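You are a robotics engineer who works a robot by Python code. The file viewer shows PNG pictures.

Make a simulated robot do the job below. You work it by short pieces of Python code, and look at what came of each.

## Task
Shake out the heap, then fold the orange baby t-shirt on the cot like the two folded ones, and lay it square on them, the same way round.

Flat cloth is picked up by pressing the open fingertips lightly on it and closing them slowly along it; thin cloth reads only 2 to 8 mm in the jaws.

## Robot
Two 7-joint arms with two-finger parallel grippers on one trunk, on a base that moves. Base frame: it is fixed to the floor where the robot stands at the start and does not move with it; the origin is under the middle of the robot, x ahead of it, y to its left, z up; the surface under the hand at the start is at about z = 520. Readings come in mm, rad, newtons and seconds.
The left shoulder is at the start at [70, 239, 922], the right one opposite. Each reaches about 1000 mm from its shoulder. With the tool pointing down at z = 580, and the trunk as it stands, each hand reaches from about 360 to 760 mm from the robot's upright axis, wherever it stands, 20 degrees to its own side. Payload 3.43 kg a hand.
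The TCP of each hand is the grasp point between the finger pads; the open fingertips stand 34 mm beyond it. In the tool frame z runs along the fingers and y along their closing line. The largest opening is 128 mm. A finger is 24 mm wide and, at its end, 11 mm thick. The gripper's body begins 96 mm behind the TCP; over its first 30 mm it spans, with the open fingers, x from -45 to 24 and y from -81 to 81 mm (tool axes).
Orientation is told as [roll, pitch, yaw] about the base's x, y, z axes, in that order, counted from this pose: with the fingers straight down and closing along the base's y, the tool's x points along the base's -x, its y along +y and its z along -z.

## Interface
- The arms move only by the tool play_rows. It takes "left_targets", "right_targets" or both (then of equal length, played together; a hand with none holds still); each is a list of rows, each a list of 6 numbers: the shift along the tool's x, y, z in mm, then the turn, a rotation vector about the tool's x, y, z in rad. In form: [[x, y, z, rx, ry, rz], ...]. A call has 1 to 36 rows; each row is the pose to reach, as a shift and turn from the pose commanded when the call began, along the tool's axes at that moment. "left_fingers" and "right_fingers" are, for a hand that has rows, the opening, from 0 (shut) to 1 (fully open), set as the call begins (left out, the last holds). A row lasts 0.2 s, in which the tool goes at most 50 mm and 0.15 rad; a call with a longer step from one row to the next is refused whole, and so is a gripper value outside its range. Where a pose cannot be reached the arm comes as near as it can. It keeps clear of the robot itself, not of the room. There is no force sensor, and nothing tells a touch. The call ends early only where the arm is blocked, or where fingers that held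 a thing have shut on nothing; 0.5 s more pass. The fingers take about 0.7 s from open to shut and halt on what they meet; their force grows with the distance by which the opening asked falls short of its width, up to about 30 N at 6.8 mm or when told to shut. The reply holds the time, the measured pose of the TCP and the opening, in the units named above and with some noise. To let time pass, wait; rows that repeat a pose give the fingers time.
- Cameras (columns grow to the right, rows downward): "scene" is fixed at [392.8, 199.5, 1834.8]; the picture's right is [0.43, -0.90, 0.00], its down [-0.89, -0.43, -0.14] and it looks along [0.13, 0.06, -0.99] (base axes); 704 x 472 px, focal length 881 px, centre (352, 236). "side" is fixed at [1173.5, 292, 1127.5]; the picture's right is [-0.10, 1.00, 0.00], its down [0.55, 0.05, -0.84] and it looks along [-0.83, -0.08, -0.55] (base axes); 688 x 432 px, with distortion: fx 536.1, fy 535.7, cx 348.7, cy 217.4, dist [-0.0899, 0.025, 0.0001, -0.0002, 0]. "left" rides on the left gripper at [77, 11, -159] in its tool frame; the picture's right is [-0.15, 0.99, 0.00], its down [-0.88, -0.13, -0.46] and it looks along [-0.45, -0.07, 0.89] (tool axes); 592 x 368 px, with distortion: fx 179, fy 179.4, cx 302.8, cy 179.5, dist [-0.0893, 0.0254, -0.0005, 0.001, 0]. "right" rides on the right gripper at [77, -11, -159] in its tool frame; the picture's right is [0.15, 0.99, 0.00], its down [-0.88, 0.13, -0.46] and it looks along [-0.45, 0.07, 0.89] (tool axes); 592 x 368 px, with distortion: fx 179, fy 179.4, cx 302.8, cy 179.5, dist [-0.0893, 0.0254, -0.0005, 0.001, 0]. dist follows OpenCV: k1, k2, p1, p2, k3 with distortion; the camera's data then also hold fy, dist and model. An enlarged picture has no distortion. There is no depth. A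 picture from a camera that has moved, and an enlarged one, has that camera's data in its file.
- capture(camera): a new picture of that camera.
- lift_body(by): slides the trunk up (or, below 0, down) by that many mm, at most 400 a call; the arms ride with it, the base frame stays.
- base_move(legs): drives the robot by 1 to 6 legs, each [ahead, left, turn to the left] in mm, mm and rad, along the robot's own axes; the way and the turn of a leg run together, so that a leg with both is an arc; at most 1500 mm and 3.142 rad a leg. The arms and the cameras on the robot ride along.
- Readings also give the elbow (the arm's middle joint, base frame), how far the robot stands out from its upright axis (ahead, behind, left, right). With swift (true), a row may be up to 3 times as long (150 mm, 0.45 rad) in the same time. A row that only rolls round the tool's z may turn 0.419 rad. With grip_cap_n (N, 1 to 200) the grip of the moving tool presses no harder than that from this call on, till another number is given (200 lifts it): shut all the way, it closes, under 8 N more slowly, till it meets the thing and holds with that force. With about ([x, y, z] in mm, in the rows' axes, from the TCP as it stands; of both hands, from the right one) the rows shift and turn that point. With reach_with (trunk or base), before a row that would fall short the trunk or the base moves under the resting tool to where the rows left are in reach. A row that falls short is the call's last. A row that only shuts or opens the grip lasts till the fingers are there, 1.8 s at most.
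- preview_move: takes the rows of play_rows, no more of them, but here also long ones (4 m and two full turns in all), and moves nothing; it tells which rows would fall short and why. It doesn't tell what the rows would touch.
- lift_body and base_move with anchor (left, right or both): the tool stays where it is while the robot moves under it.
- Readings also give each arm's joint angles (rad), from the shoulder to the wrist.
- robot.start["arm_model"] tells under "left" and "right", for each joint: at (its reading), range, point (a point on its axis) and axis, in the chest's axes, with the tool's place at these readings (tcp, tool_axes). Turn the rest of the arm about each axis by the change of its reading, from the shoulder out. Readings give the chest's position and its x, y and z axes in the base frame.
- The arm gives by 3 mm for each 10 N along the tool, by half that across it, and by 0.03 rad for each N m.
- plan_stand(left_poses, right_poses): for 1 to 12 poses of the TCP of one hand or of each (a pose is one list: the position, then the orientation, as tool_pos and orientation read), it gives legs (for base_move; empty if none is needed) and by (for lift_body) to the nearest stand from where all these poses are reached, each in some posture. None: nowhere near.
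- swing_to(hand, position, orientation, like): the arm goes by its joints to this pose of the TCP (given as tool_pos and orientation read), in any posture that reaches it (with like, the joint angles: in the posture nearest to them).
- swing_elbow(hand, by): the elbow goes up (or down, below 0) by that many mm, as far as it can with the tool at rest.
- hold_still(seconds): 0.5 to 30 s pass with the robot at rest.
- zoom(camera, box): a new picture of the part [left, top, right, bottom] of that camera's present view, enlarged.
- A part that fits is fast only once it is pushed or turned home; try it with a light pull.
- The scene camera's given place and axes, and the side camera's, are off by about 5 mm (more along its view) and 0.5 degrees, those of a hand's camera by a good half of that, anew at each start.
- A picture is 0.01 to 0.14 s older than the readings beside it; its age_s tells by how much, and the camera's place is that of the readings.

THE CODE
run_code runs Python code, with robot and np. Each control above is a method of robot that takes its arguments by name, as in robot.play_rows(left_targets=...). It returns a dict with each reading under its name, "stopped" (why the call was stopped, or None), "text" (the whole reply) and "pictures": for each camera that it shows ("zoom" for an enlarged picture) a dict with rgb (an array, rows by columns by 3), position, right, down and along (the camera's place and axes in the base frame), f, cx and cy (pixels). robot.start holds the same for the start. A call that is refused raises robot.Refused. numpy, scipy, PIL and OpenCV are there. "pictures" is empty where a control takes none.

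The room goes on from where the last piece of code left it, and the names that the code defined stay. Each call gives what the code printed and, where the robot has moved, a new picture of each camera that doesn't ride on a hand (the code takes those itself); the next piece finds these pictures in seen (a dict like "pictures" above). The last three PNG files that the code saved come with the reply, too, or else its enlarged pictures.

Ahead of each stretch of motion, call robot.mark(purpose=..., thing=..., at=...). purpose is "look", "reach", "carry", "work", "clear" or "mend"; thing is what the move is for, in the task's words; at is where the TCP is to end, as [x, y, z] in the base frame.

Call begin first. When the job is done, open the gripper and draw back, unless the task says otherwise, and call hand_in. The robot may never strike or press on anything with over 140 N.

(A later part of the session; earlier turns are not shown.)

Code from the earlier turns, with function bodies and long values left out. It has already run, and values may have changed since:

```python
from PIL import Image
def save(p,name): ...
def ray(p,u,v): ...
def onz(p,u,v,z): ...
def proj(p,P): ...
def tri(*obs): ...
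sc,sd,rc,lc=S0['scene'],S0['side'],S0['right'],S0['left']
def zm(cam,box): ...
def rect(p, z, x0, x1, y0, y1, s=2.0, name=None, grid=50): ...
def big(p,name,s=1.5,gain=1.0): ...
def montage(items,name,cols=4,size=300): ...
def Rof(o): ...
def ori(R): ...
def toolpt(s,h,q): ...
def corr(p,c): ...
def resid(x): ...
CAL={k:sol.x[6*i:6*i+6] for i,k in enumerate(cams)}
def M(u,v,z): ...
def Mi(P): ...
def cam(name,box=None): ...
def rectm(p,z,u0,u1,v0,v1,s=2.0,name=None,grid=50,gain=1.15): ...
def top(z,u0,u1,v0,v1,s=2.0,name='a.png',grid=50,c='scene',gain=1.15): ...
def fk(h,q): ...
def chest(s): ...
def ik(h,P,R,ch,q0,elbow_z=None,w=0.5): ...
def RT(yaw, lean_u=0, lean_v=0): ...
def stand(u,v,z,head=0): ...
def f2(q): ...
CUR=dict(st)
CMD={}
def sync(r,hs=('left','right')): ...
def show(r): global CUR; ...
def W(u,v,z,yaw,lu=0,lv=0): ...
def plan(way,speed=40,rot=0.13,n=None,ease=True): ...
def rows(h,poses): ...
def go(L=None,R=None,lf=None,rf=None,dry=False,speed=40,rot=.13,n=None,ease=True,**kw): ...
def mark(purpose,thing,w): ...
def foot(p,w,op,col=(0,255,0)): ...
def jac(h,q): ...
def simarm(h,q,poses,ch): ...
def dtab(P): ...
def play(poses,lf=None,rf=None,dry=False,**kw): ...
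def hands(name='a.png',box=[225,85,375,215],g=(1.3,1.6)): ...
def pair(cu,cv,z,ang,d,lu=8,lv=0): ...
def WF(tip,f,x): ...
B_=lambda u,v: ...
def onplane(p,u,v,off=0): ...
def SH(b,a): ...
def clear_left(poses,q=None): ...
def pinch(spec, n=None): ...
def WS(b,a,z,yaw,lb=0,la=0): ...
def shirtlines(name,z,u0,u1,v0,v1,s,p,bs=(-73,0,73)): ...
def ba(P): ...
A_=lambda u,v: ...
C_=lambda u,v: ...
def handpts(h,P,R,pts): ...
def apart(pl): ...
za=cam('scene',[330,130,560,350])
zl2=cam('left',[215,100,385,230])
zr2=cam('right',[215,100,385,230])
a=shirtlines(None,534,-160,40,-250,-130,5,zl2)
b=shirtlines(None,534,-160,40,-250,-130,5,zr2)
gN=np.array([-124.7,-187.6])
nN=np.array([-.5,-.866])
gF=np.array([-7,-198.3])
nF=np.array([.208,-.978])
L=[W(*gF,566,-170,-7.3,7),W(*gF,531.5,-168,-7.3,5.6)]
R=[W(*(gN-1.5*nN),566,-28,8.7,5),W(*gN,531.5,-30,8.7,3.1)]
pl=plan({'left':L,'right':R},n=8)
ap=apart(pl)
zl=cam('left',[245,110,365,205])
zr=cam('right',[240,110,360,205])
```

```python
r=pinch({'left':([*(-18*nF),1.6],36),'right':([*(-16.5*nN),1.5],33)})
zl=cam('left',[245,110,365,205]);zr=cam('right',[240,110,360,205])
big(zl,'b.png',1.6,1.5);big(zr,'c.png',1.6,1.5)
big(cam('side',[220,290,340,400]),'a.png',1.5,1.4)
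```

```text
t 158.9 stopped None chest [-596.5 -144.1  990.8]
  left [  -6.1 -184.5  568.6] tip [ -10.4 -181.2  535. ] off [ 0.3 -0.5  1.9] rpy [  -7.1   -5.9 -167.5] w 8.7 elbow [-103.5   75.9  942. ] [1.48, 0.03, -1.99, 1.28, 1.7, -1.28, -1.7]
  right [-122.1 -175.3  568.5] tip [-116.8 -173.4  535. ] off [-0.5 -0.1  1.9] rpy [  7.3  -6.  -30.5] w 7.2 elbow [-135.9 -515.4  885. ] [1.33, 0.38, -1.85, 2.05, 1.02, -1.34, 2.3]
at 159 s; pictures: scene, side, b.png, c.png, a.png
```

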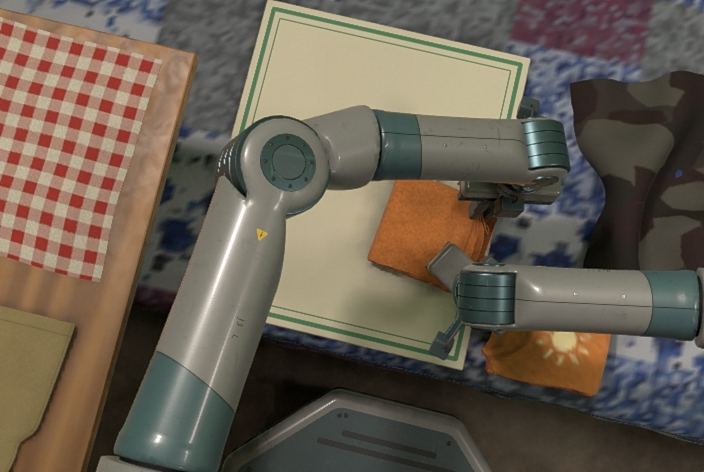

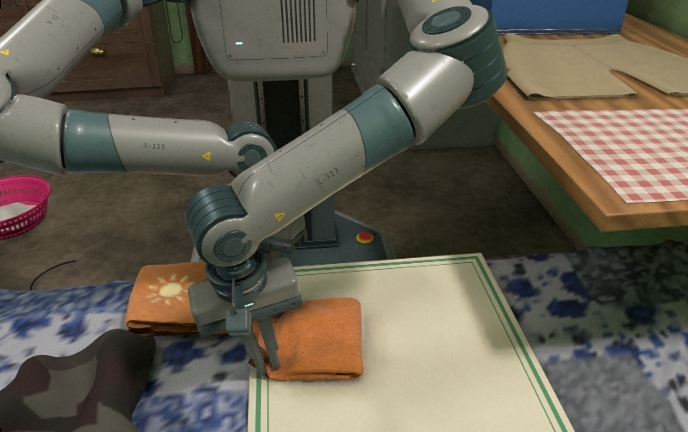

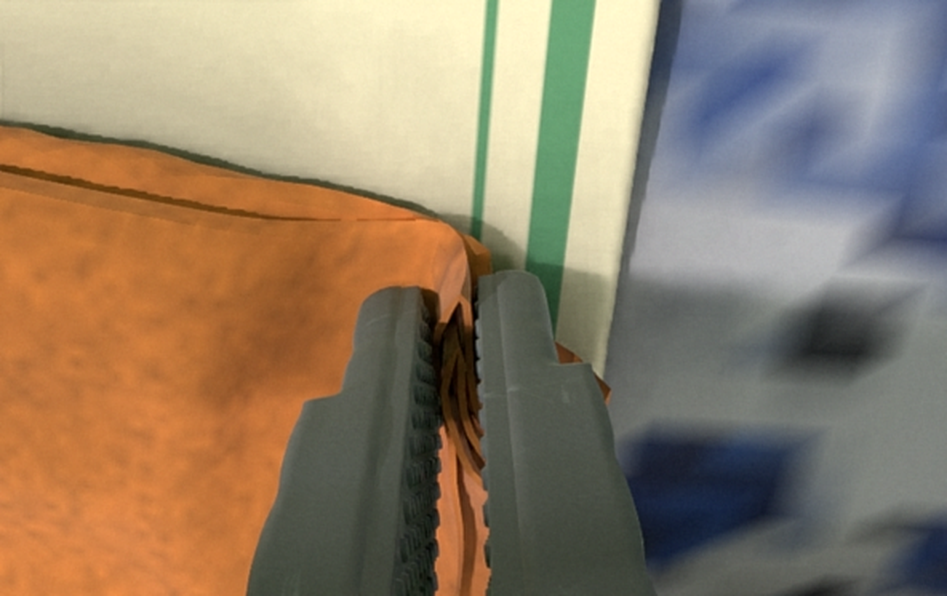

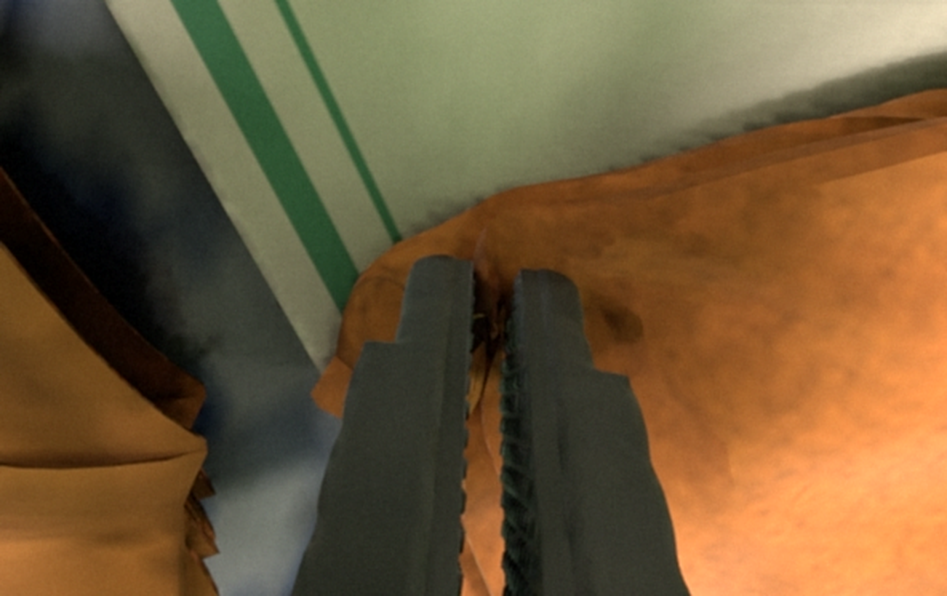

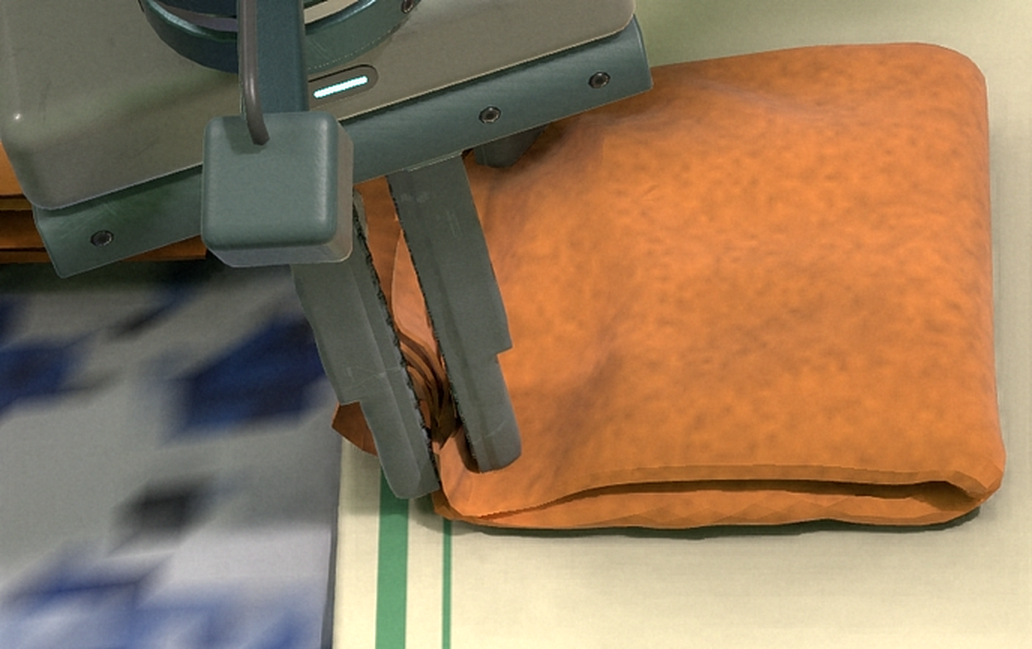

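```python
tN=np.array([.866,-.5])
def WN(p,z,lean,side=2): return W(*p,z,-30,*(-lean*nN+side*tN))
pN=gN-16.5*nN
mark('mend','grip on the folded orange baby t-shirt',WN(gN,531,12))
r=play({'right':[WN(pN+2*nN,538,7.5,6),WN(pN+5*nN,550,9,5)]},rf=15)
pl=plan({'right':[WN(gN-2*nN,553,10,3),WN(gN-.5*nN,530.3,12)]},n=6);ap=apart(pl);print(ap);assert min(ap)>12
r=play(pl,rf=40)
zr=cam('right',[240,110,360,205]);big(zr,'c.png',1.6,1.5)
```

```text
t 160.0 stopped None chest [-596.1 -144.   990.5]
  left [  -6.  -184.5  568.6] tip [ -10.4 -181.1  535. ] off [ 0.4 -0.5  1.9] rpy [  -7.1   -6.  -167.5] w 8.7 elbow [-103.5   75.9  942. ] [1.49, 0.03, -1.98, 1.28, 1.7, -1.28, -1.7]
  right [-124.3 -180.7  584. ] tip [-119.1 -177.5  550.6] off [-0.2  0.   0.5] rpy [  9.1  -4.9 -30.2] w 15.2 elbow [-139.2 -531.1  895. ] [1.35, 0.42, -1.84, 2.1, 1.04, -1.31, 2.3]
[41, 43, 44, 45, 44, 44]
t 161.7 stopped None chest [-596.7 -144.1  990.7]
  left [  -6.2 -184.4  568.7] tip [ -10.5 -181.1  535.1] off [ 0.2 -0.4  2. ] rpy [  -7.1   -5.9 -167.5] w 8.7 elbow [-103.5   75.9  941. ] [1.48, 0.03, -1.99, 1.28, 1.7, -1.28, -1.7]
  right [-129. -193.  567.] tip [-124.5 -187.5  533.8] off [-0.  -0.3  3.5] rpy [ 11.9  -1.9 -30.3] w 40.3 elbow [-155.5 -559.3  879. ] [1.3, 0.49, -1.83, 2.11, 1.0, -1.23, 2.25]
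at 162 s; pictures: scene, side, c.png
```

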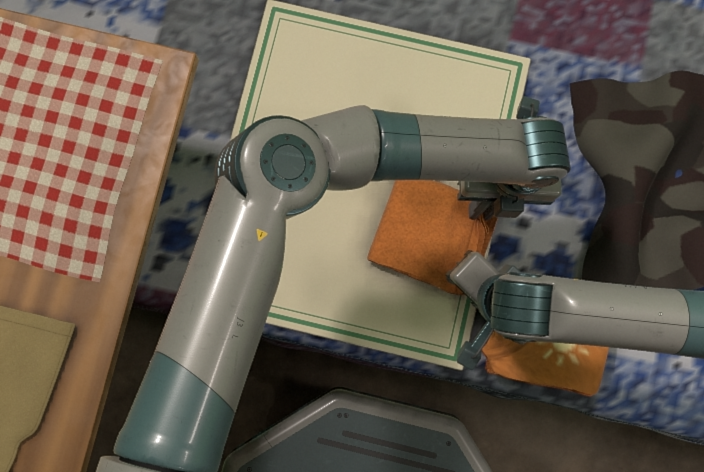

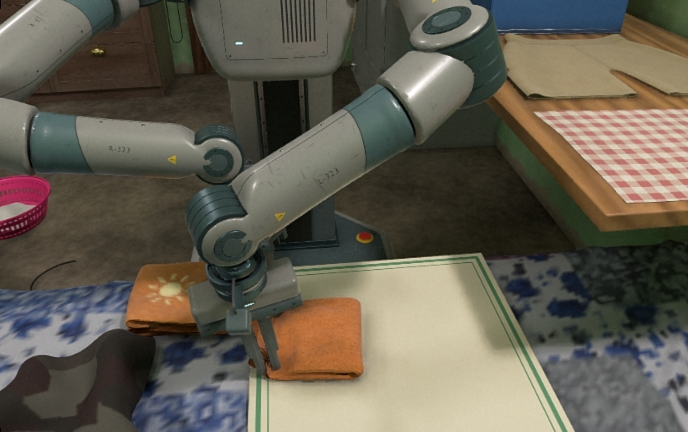

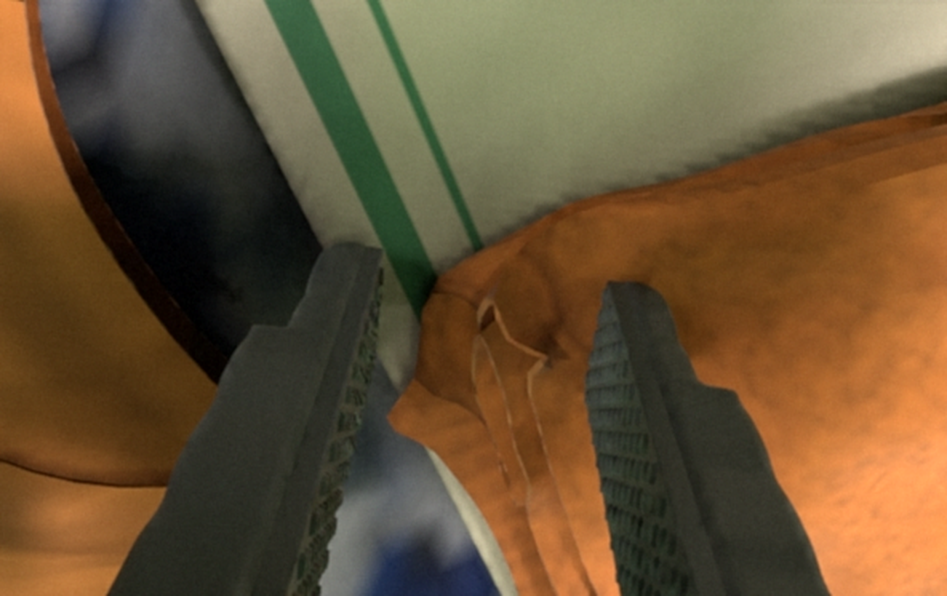

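```python
ps=[]
for i in range(13):
    tr=min(32,(.2*(i+1)+.15)*14.5);w=40-tr
    ps.append(WN(gN-.5*nN-tr/2*nN,530.3,max(12,np.degrees(np.arcsin(8.2/(w+11))))))
r=play({'right':ps},rf=0,grip_cap_n=7)
zr=cam('right',[240,110,360,205]);big(zr,'c.png',1.6,1.5)
zl=cam('left',[245,150,365,240]);big(zl,'b.png',1.6,1.5)
big(cam('side',[220,280,340,400]),'a.png',1.5,1.4)
```

```text
t 165.0 stopped None chest [-596.9 -144.6  991.6]
  left [  -6.3 -184.3  568.5] tip [ -10.5 -180.9  534.9] off [ 0.2 -0.3  1.8] rpy [  -7.1   -5.8 -167.5] w 6.5 elbow [-103.3   76.9  942. ] [1.48, 0.03, -1.99, 1.28, 1.7, -1.28, -1.7]
  right [-125.1 -186.8  564.2] tip [-116.7 -174.7  533.6] off [-0.3 -1.4  3.2] rpy [ 25.6  -2.2 -30.5] w 6.1 elbow [-186.7 -599.6  853. ] [1.21, 0.6, -1.81, 2.18, 0.74, -1.07, 2.29]
at 165 s; pictures: scene, side, c.png, b.png, a.png
```

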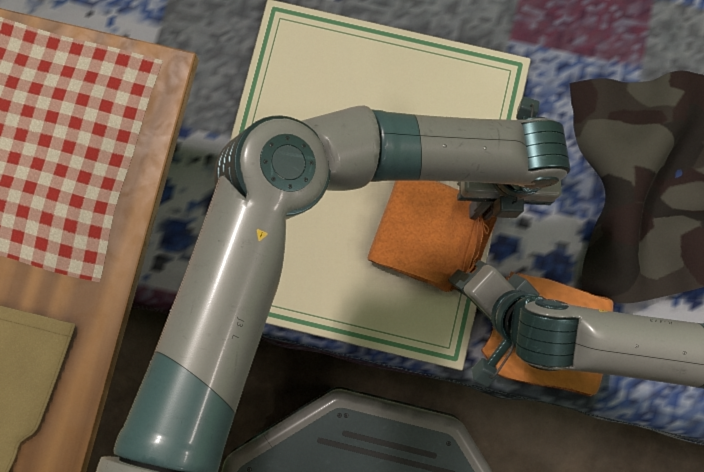

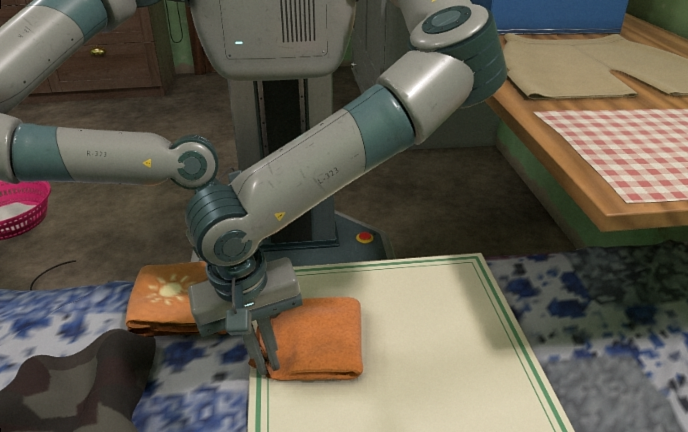

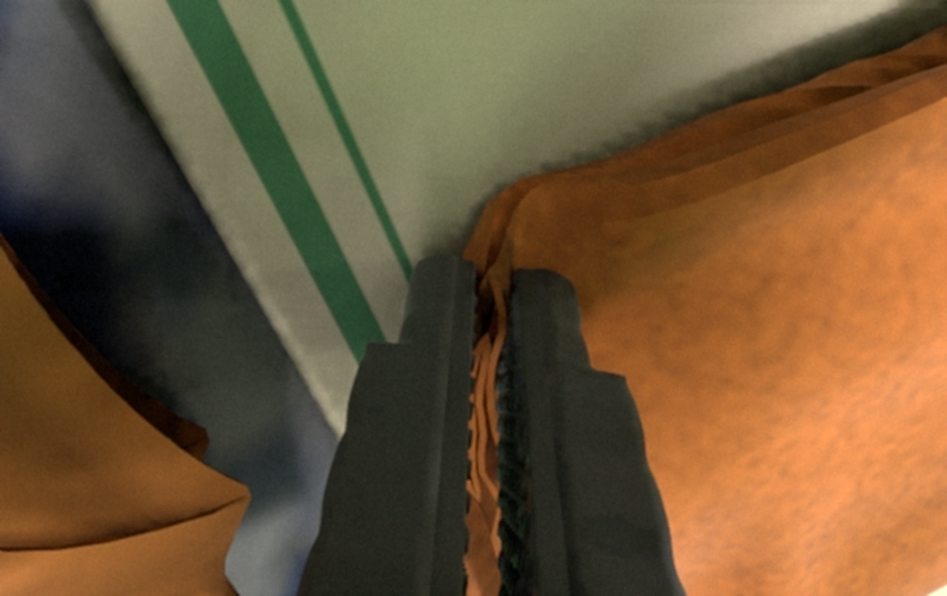

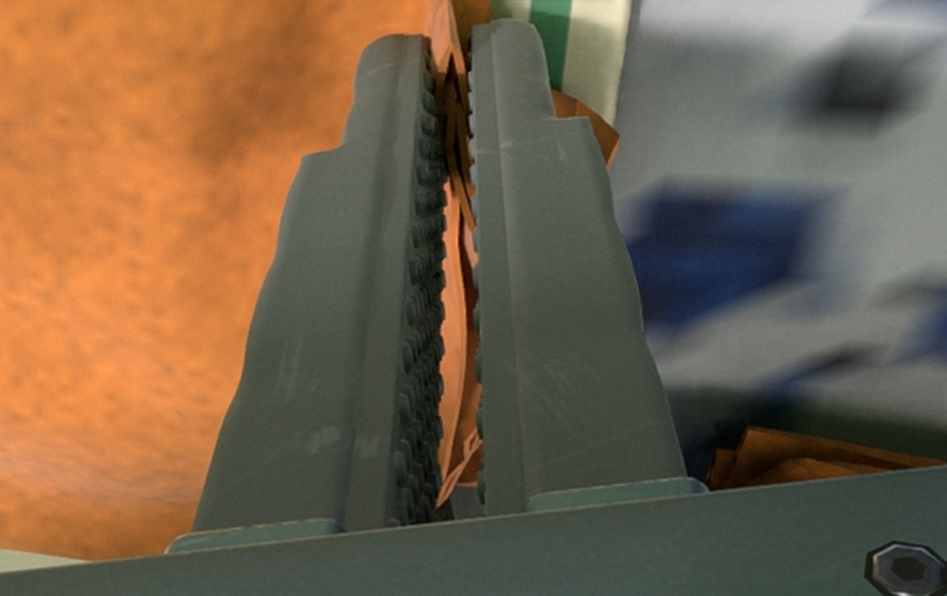

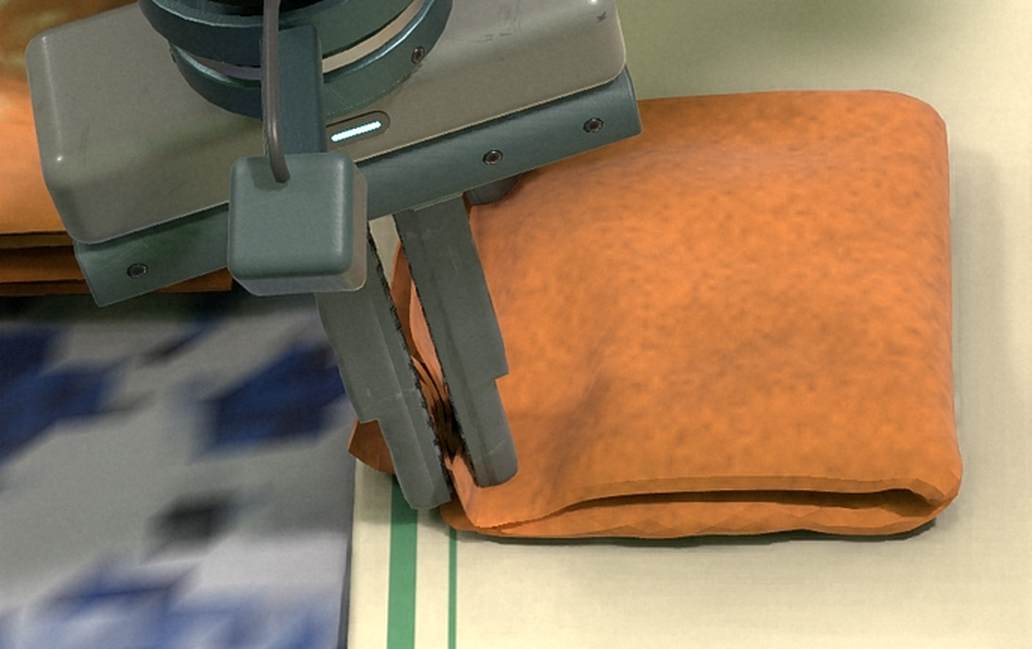

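```python
sc0=corr(sc,CAL['scene']);sd0=corr(sd,CAL['side'])
zs=lambda u,v:(sc0,470+(u+ (704/160*0))/ (472/155)-(704/(472/155)-160)/2,255+v/(472/155))
zd=lambda u,v:(sd0,110+u/(2055/536.1)-(688/(2055/536.1)-150)/2,240+v/(2055/536.1))
print('sun',Mi(tri((sc0,564.5,340),(sd0,171,290))[0]))
print('neck far',Mi(tri(zs(182,113),(sd0,238.5,308))[0]),'neck near',Mi(tri(zs(144,290),(sd0,240,271.5))[0]))
def both(u,v,z,rot,lv,yaw,sideL=12,sideR=2):
    # packet's middle line at (u,v); rot turns the line between the hands
    a=np.radians(rot);e=np.array([np.cos(a),np.sin(a)]);n=np.array([-e[1],e[0]]);c=np.array([u,v])
    return W(*(c+53*e),z,-180+rot+yaw,*(-sideL*e+lv*n)),W(*(c-53.2*e),z,rot-yaw,*(sideR*e+lv*n))
up=[both(-64,-174,575,-3.5,8,14),both(-68,-160,650,-3,4,8),both(-85,-185,722,-2,0,3)]
over=[both(-140,-300,728,-1,0,0),both(-166,-392,716,0,0,0)]
down=[both(-166,-378,692,0,-4,-2),both(-166,-325,668,-1,-14,-6),both(-166,-283,625,-2,-24,-10),both(-166,-261,574,-3,-32,-13)]
allw=up+over+down
pl=plan({'left':[w[0] for w in allw],'right':[w[1] for w in allw]},speed=36,rot=.12);print(apart(pl))
for h in pl:
    o=simarm(h,CUR[h+'_joint angles'],pl[h],chest(CUR));print(h,[f2(q) for q,_ in o[5::5]])
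play(pl,dry=True);
```

```text
sun [-169.  -338.8  555.4]
neck far [-123.8 -227.7  546.6] neck near [-210.6 -228.3  550.4]
[50, 52, 46, 43, 44, 45, 46, 46, 47, 48, 49, 49, 50, 50, 50, 50, 50, 49, 48, 47, 46, 45, 44, 43, 43]
left [[1.57, 0.06, -1.92, 1.29, 1.82, -1.42, -1.83], [1.71, 0.1, -1.78, 1.44, 1.93, -1.45, -1.84], [1.69, -0.24, -1.75, 1.22, 1.96, -1.45, -1.74], [1.53, 0.1, -1.76, 1.62, 1.78, -1.09, -1.85]]
right [[1.51, 0.39, -1.83, 2.05, 1.34, -1.26, 1.94], [1.72, 0.44, -1.74, 2.21, 1.59, -1.42, 1.82], [1.76, 0.9, -1.79, 2.52, 1.55, -1.44, 1.61], [1.63, 0.42, -1.92, 2.38, 1.47, -1.61, 1.86]]
table clearance {'elbow': -6, 'fore': 37, 'hand': 304} [1.32, 0.31, -1.76, 1.7, 1.69, -0.86, -2.17]
preview 25 rows: right hand would fall short: row 17, 18 (row 17: joint 4 at its end (1 is at the shoulder); short by 25.0 mm and 0.0 rad; another posture of the arm reaches the last pose; with reach_with the robot looks for a place from which the rows are in reach)
at 165 s; pictures: scene, side
```

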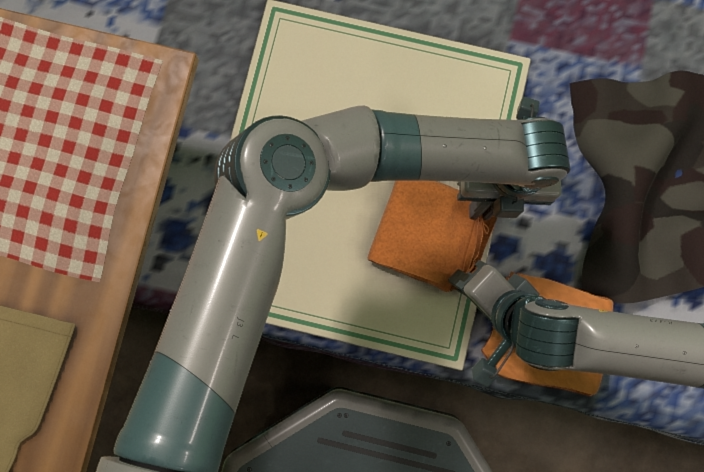

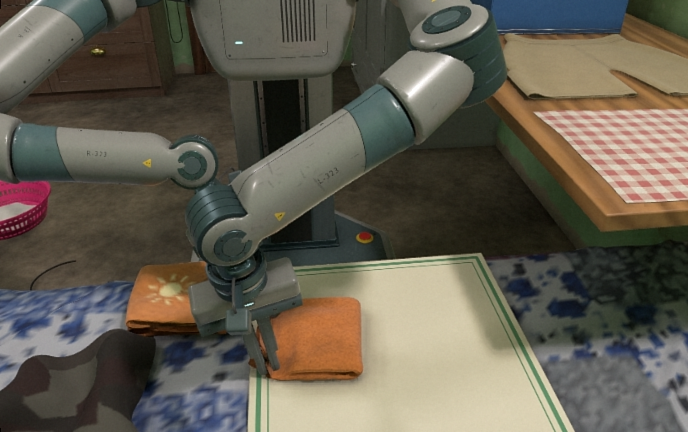

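```python
def mk(endlean,sL=20,sR=-7):
    up=[both(-64,-174,575,-3.5,8,14,9,2),both(-68,-160,650,-3,4,8,11,0),both(-85,-185,720,-2,0,3,13,-1)]
    over=[both(-140,-300,724,-1,0,0,17,-5),both(-166,-391,712,0,-2,0,sL,sR)]
    down=[both(-166,-378,690,0,-.2*endlean,-2,sL-1,sR+1),both(-166,-327,664,-1,-.5*endlean,-6,16,-3),both(-166,-284,622,-2,-.8*endlean,-10,13,0),both(-166,-261,572,-3,-endlean,-12,10,2)]
    return up,over,down
for el in(20,26):
    up,over,down=mk(el);allw=up+over+down
    pl=plan({'left':[w[0] for w in allw],'right':[w[1] for w in allw]},speed=36,rot=.12);print(min(apart(pl)))
    o=simarm('left',CUR['left_joint angles'],pl['left'],chest(CUR));print(Mi(o[-1][1][3]))
    play(pl,dry=True)
```

```text
36
[-108.9  145.5  921.2]
table clearance {'elbow': 49, 'fore': 92, 'hand': 304} [1.42, 0.2, -1.84, 1.68, 1.64, -0.97, -1.99]
preview 24 rows: every row is in reach
36
[-116.2  171.7  904.7]
table clearance {'elbow': 23, 'fore': 66, 'hand': 304} [1.38, 0.26, -1.81, 1.7, 1.63, -0.89, -2.04]
preview 24 rows: every row is in reach
at 165 s; pictures: scene, side
```

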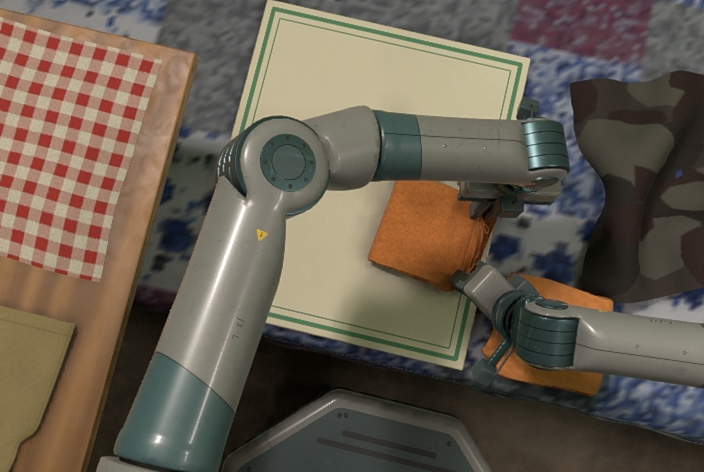

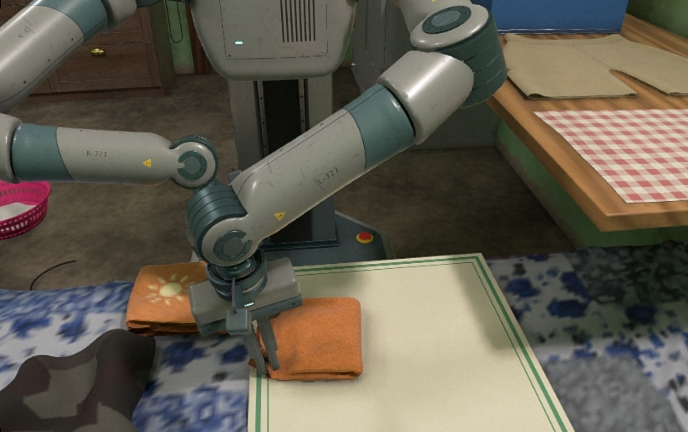

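```python
up,over,down=mk(24)
mark('carry','folded orange baby t-shirt',down[-1][1])
r=go(L=[w[0] for w in up[:2]],R=[w[1] for w in up[:2]],lf=0,rf=0,grip_cap_n=200,speed=22,rot=.1)
big(cam('side',[220,220,400,400]),'a.png',1.9,1.5)
hands('c.png',box=[215,100,385,230],g=(1.4,1.4))
```

```text
t 167.7 stopped None chest [-595.5 -143.8  997.5]
  left [  -8.6 -165.   683.1] tip [ -15.  -162.3  649.8] off [ 0.1  0.5 -0.2] rpy [  -5.6  -10.4 -174.4] w 4.9 elbow [-100.3  114.1 1007. ] [1.61, 0.12, -1.87, 1.39, 1.82, -1.43, -1.83]
  right [-121.4 -159.4  684. ] tip [-121.4 -157.1  650.1] off [-0.2  0.2  0.1] rpy [  3.8   0.7 -10.9] w 4.6 elbow [-119.7 -506.6  988. ] [1.56, 0.36, -1.78, 2.04, 1.45, -1.32, 1.88]
at 168 s; pictures: scene, side, a.png, c.png
```

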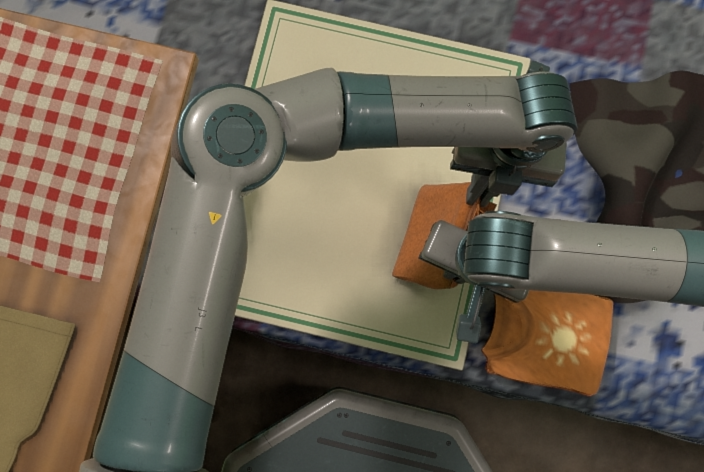

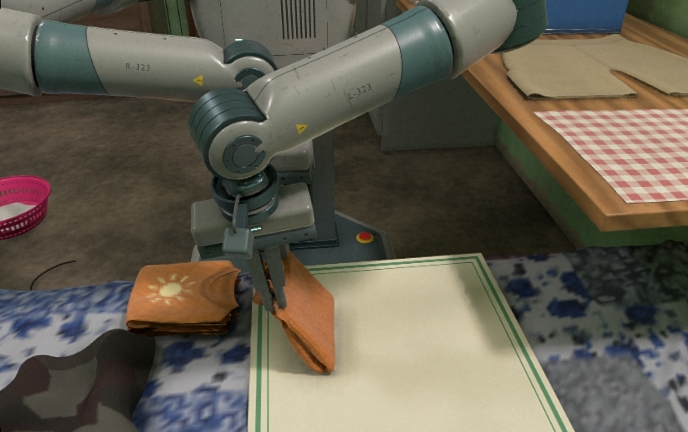

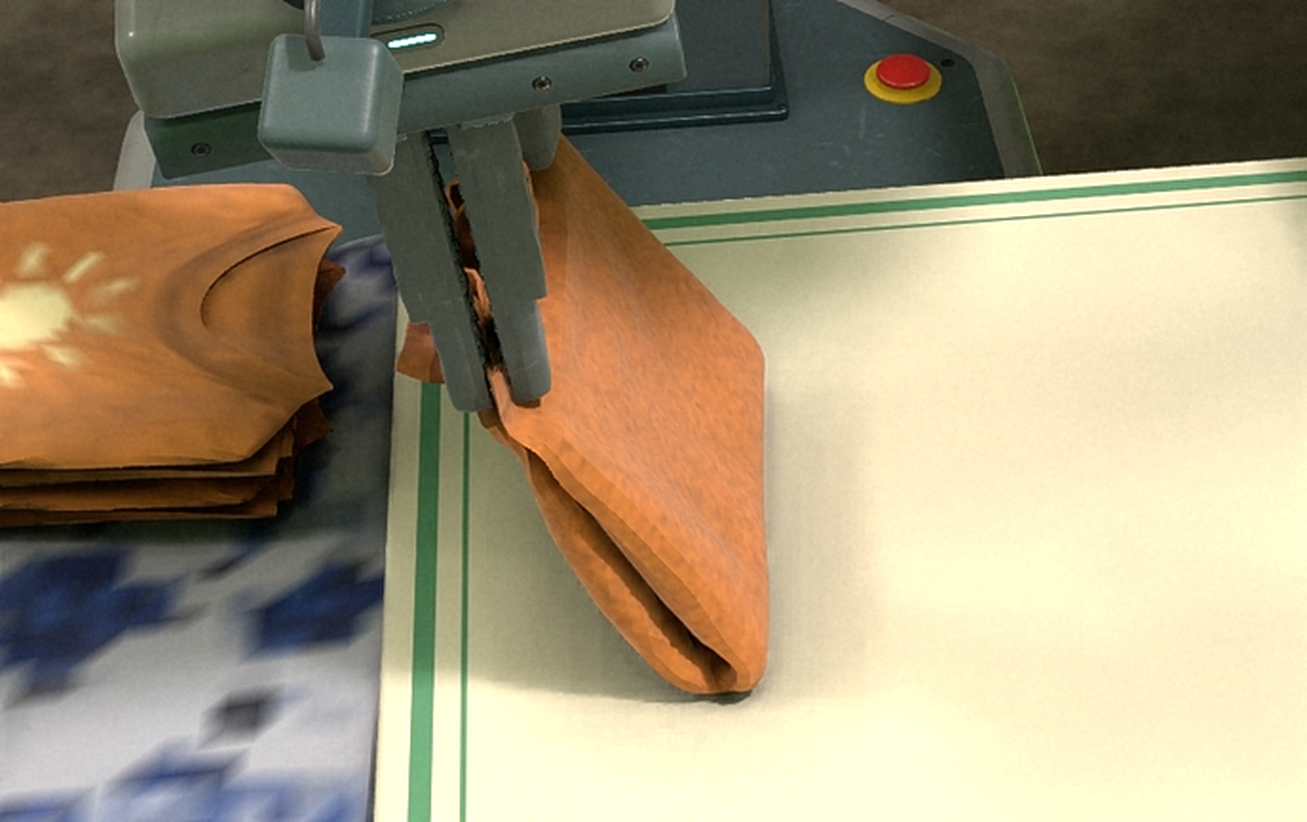

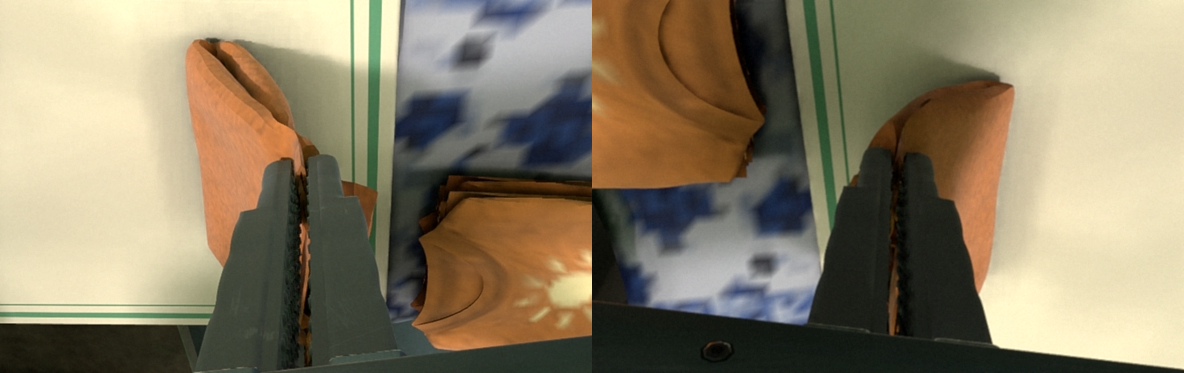

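```python
ws=[both(-85,-185,722,-2,0,3,13,-1),both(-140,-300,726,-1,0,0,17,-5),both(-166,-385,716,0,-2,0,20,-7),both(-166,-396,697,0,-3,0,20,-7),
    both(-166,-350,684,0,-8,-3,18,-5),both(-166,-309,661,-1,-13,-6,16,-3),both(-166,-279,628,-2,-18,-9,13,0)]
pl=plan({'left':[w[0] for w in ws],'right':[w[1] for w in ws]},speed=20,rot=.1);print(len(pl['left']),min(apart(pl)))
r=play(pl)
big(cam('side',[100,200,290,360]),'a.png',1.9,1.5)
hands('c.png',box=[170,50,430,230],g=(1.4,1.4))
top(565,-280,-40,-460,-180,3.2,'b.png',20);
```

```text
29 39
t 174.8 stopped None chest [-595.9 -143.9  996.2]
  left [-105.1 -270.5  659.6] tip [-113.  -280.7  628.1] off [0.1 0.2 0.1] rpy [ 20.   -9.8 167.3] w 4.9 elbow [-103.8  127.1  952. ] [1.48, 0.15, -1.77, 1.65, 1.74, -1.08, -1.91]
  right [-219.1 -266.5  660.3] tip [-219.3 -276.9  627.9] off [-0.3  0.1 -0. ] rpy [-17.7   2.5   6.6] w 4.6 elbow [-119.1 -503.7  976. ] [1.55, 0.35, -1.92, 2.31, 1.44, -1.61, 1.85]
at 178 s; pictures: scene, side, a.png, c.png, b.png
```

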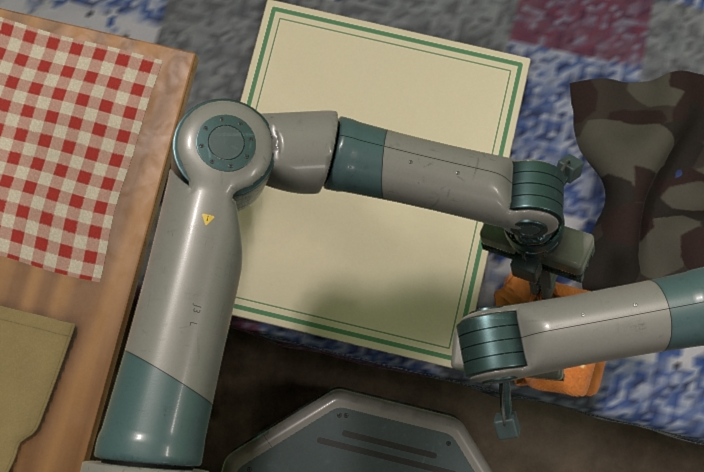

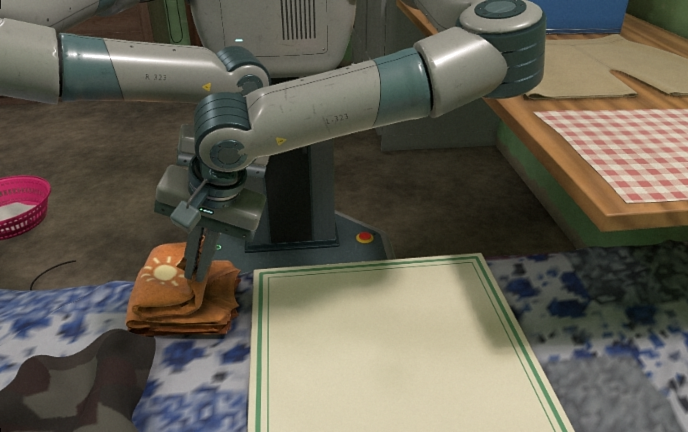

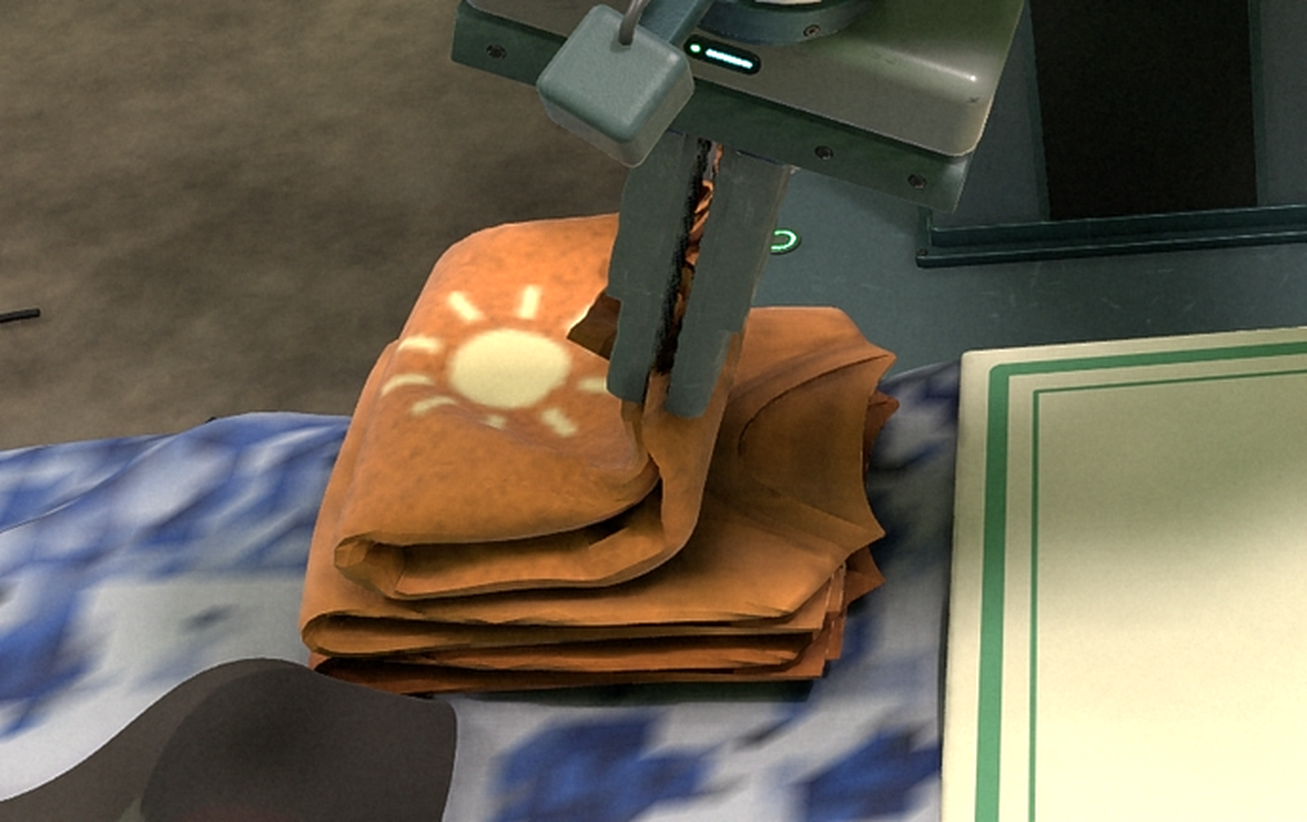

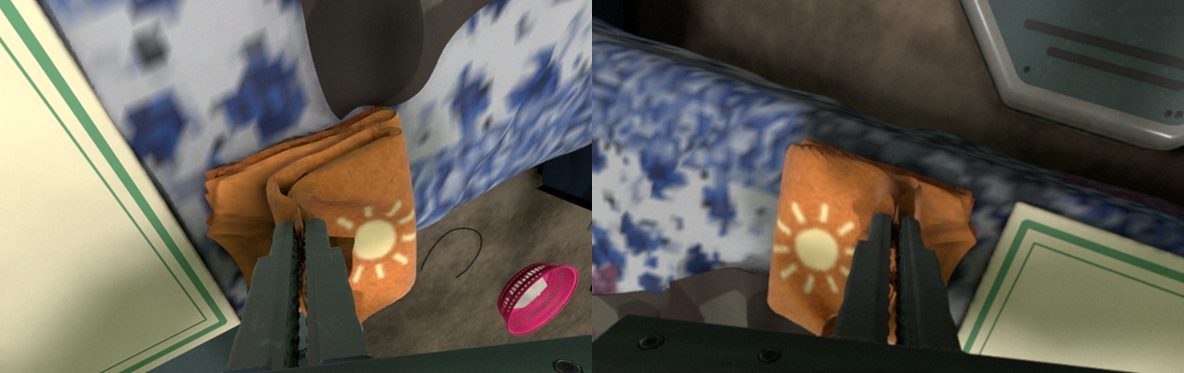

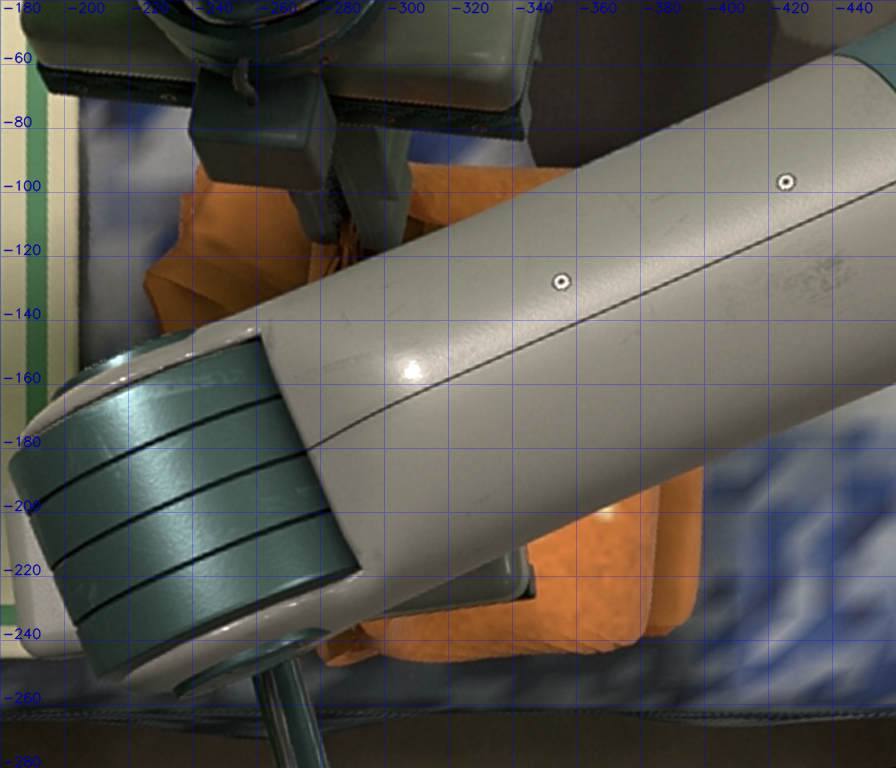

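```python
ws=[both(-163,-271,603,-2,-21,-10,11,1),both(-161,-262,576,-2.5,-26,-11,10,2)]
r=go(L=[w[0] for w in ws],R=[w[1] for w in ws],n=7)
big(cam('side',[110,230,270,350]),'a.png',1.9,1.5)
hands('c.png',box=[200,70,420,230],g=(1.4,1.4))
top(570,-280,-40,-460,-180,3.2,'b.png',20);
```

```text
table clearance {'elbow': 21, 'fore': 64, 'hand': 320} [1.37, 0.26, -1.79, 1.69, 1.62, -0.91, -2.02]
t 183.2 stopped None chest [-596.2 -143.3  996.3]
  left [-101.4 -248.9  606.9] tip [-107.8 -263.7  577. ] off [0.3 0.8 0.8] rpy [ 27.9  -4.7 165.4] w 4.9 elbow [-118.8  176.3  901. ] [1.36, 0.26, -1.78, 1.7, 1.61, -0.92, -2.01]
  right [-214.7 -244.3  607.4] tip [-214.1 -259.2  576.8] off [-0.1  0.4  0.9] rpy [-25.9   2.6   7.8] w 4.6 elbow [-109.2 -438.4  936. ] [1.46, 0.2, -2.01, 2.15, 1.39, -1.68, 1.87]
at 185 s; pictures: scene, side, a.png, c.png, b.png
```

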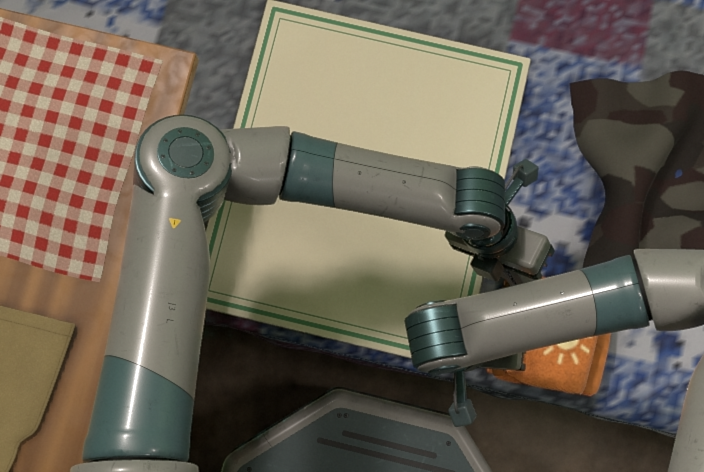

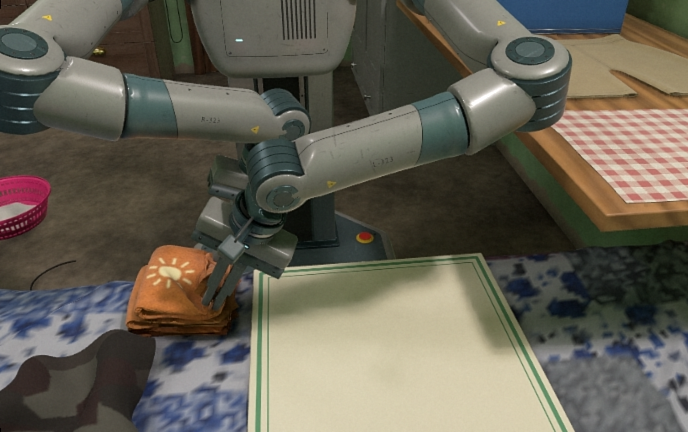

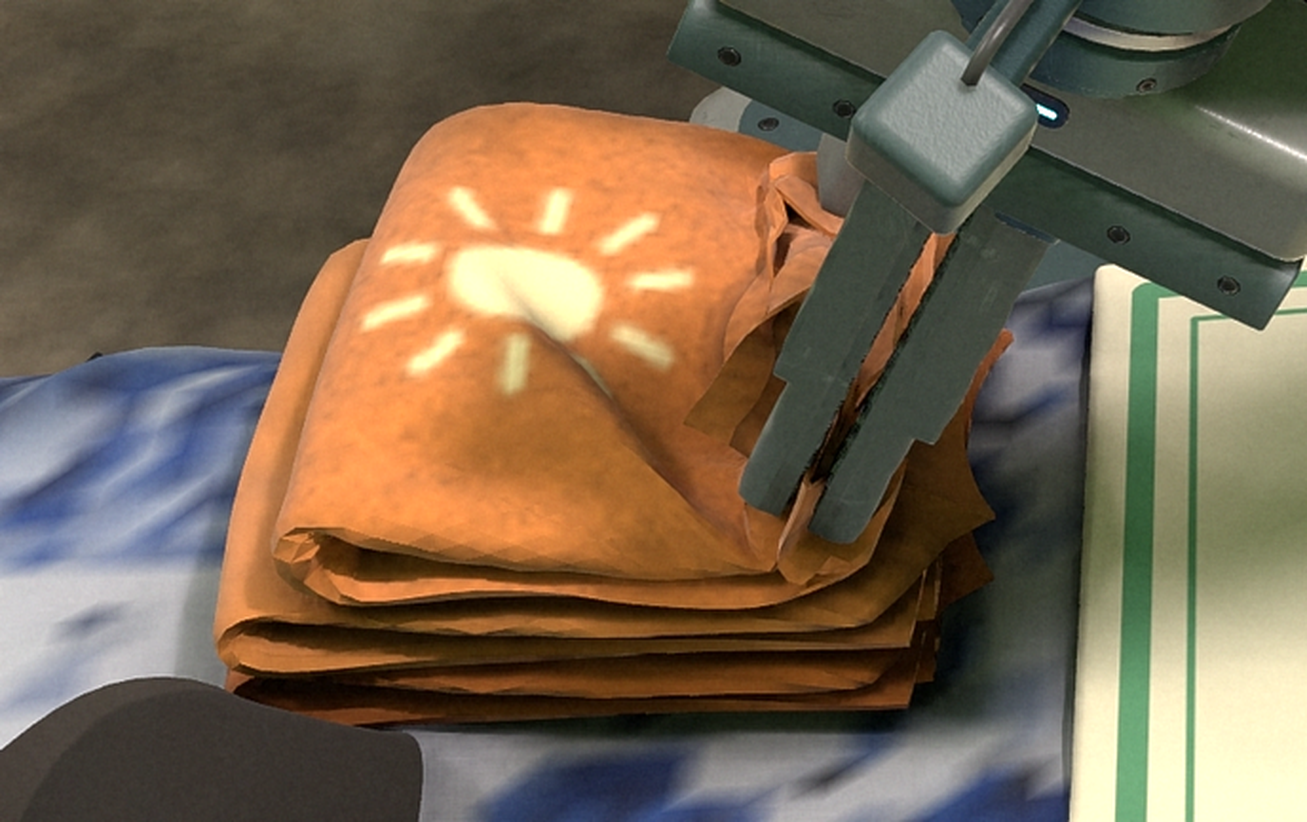

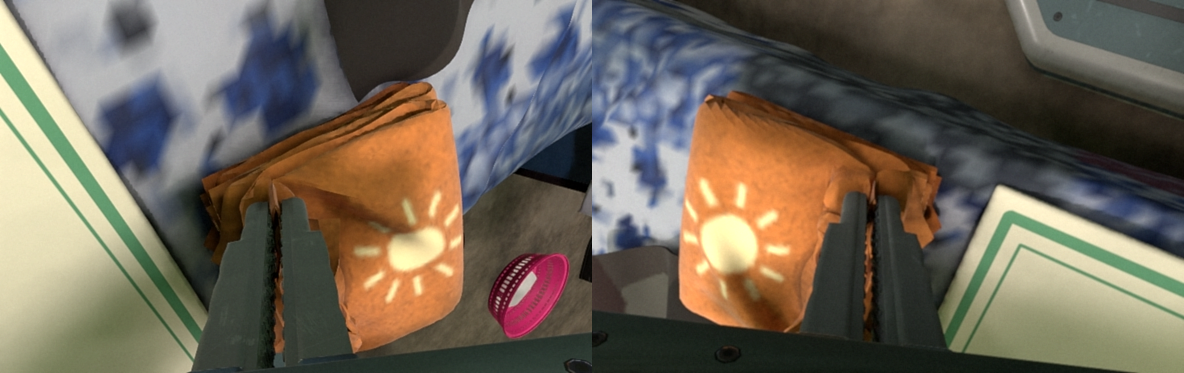

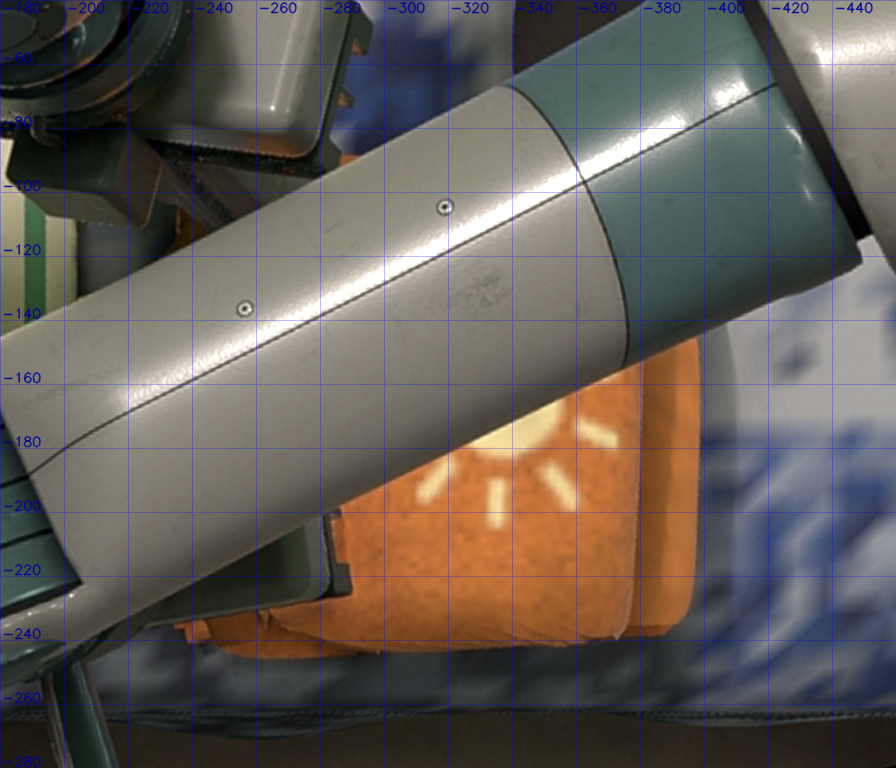

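```python
U=-161
ws=[both(U,-285,625,-2,-18,-8,13,0),both(U,-335,688,-1,-8,-4,17,-4),both(U,-390,720,-1,-3,0,20,-7),both(U,-411,716,-1,-3,0,20,-7),both(U,-410,700,-1,-4,0,20,-7),
    both(U,-374,684,-1,-9,-3,19,-6),both(U,-341,658,-1.5,-14,-6,17,-4),both(U,-311,629,-2,-19,-8,14,-1),both(U,-285,601,-2,-23,-10,12,1),both(U,-271,581,-2,-26,-11,10,2)]
pl=plan({'left':[w[0] for w in ws],'right':[w[1] for w in ws]},speed=18,rot=.1);print(len(pl['left']),min(apart(pl)))
mark('mend','lay the folded orange baby t-shirt square',ws[-1][1])
r=play(pl)
big(cam('side',[110,230,270,350]),'a.png',1.9,1.5)
hands('c.png',box=[200,70,420,230],g=(1.4,1.4))
top(570,-280,-40,-460,-180,3.2,'b.png',20);
```

```text
30 39
table clearance {'elbow': 24, 'fore': 67, 'hand': 323} [1.37, 0.24, -1.79, 1.69, 1.62, -0.91, -1.99]
t 191.8 stopped None chest [-596.  -143.6  997. ]
  left [-101.9 -258.2  611. ] tip [-108.1 -273.   581. ] off [-0.  -0.  -0.1] rpy [ 27.7  -4.7 165.9] w 4.9 elbow [-114.9  166.3  910. ] [1.38, 0.24, -1.8, 1.7, 1.61, -0.9, -1.98]
  right [-214.9 -254.4  611.8] tip [-214.2 -269.2  581.2] off [-0.1 -0.2  0.3] rpy [-25.7   2.7   8.2] w 4.2 elbow [-110.9 -451.2  937. ] [1.46, 0.22, -2.0, 2.17, 1.38, -1.69, 1.86]
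at 192 s; pictures: scene, side, a.png, c.png, b.png
```

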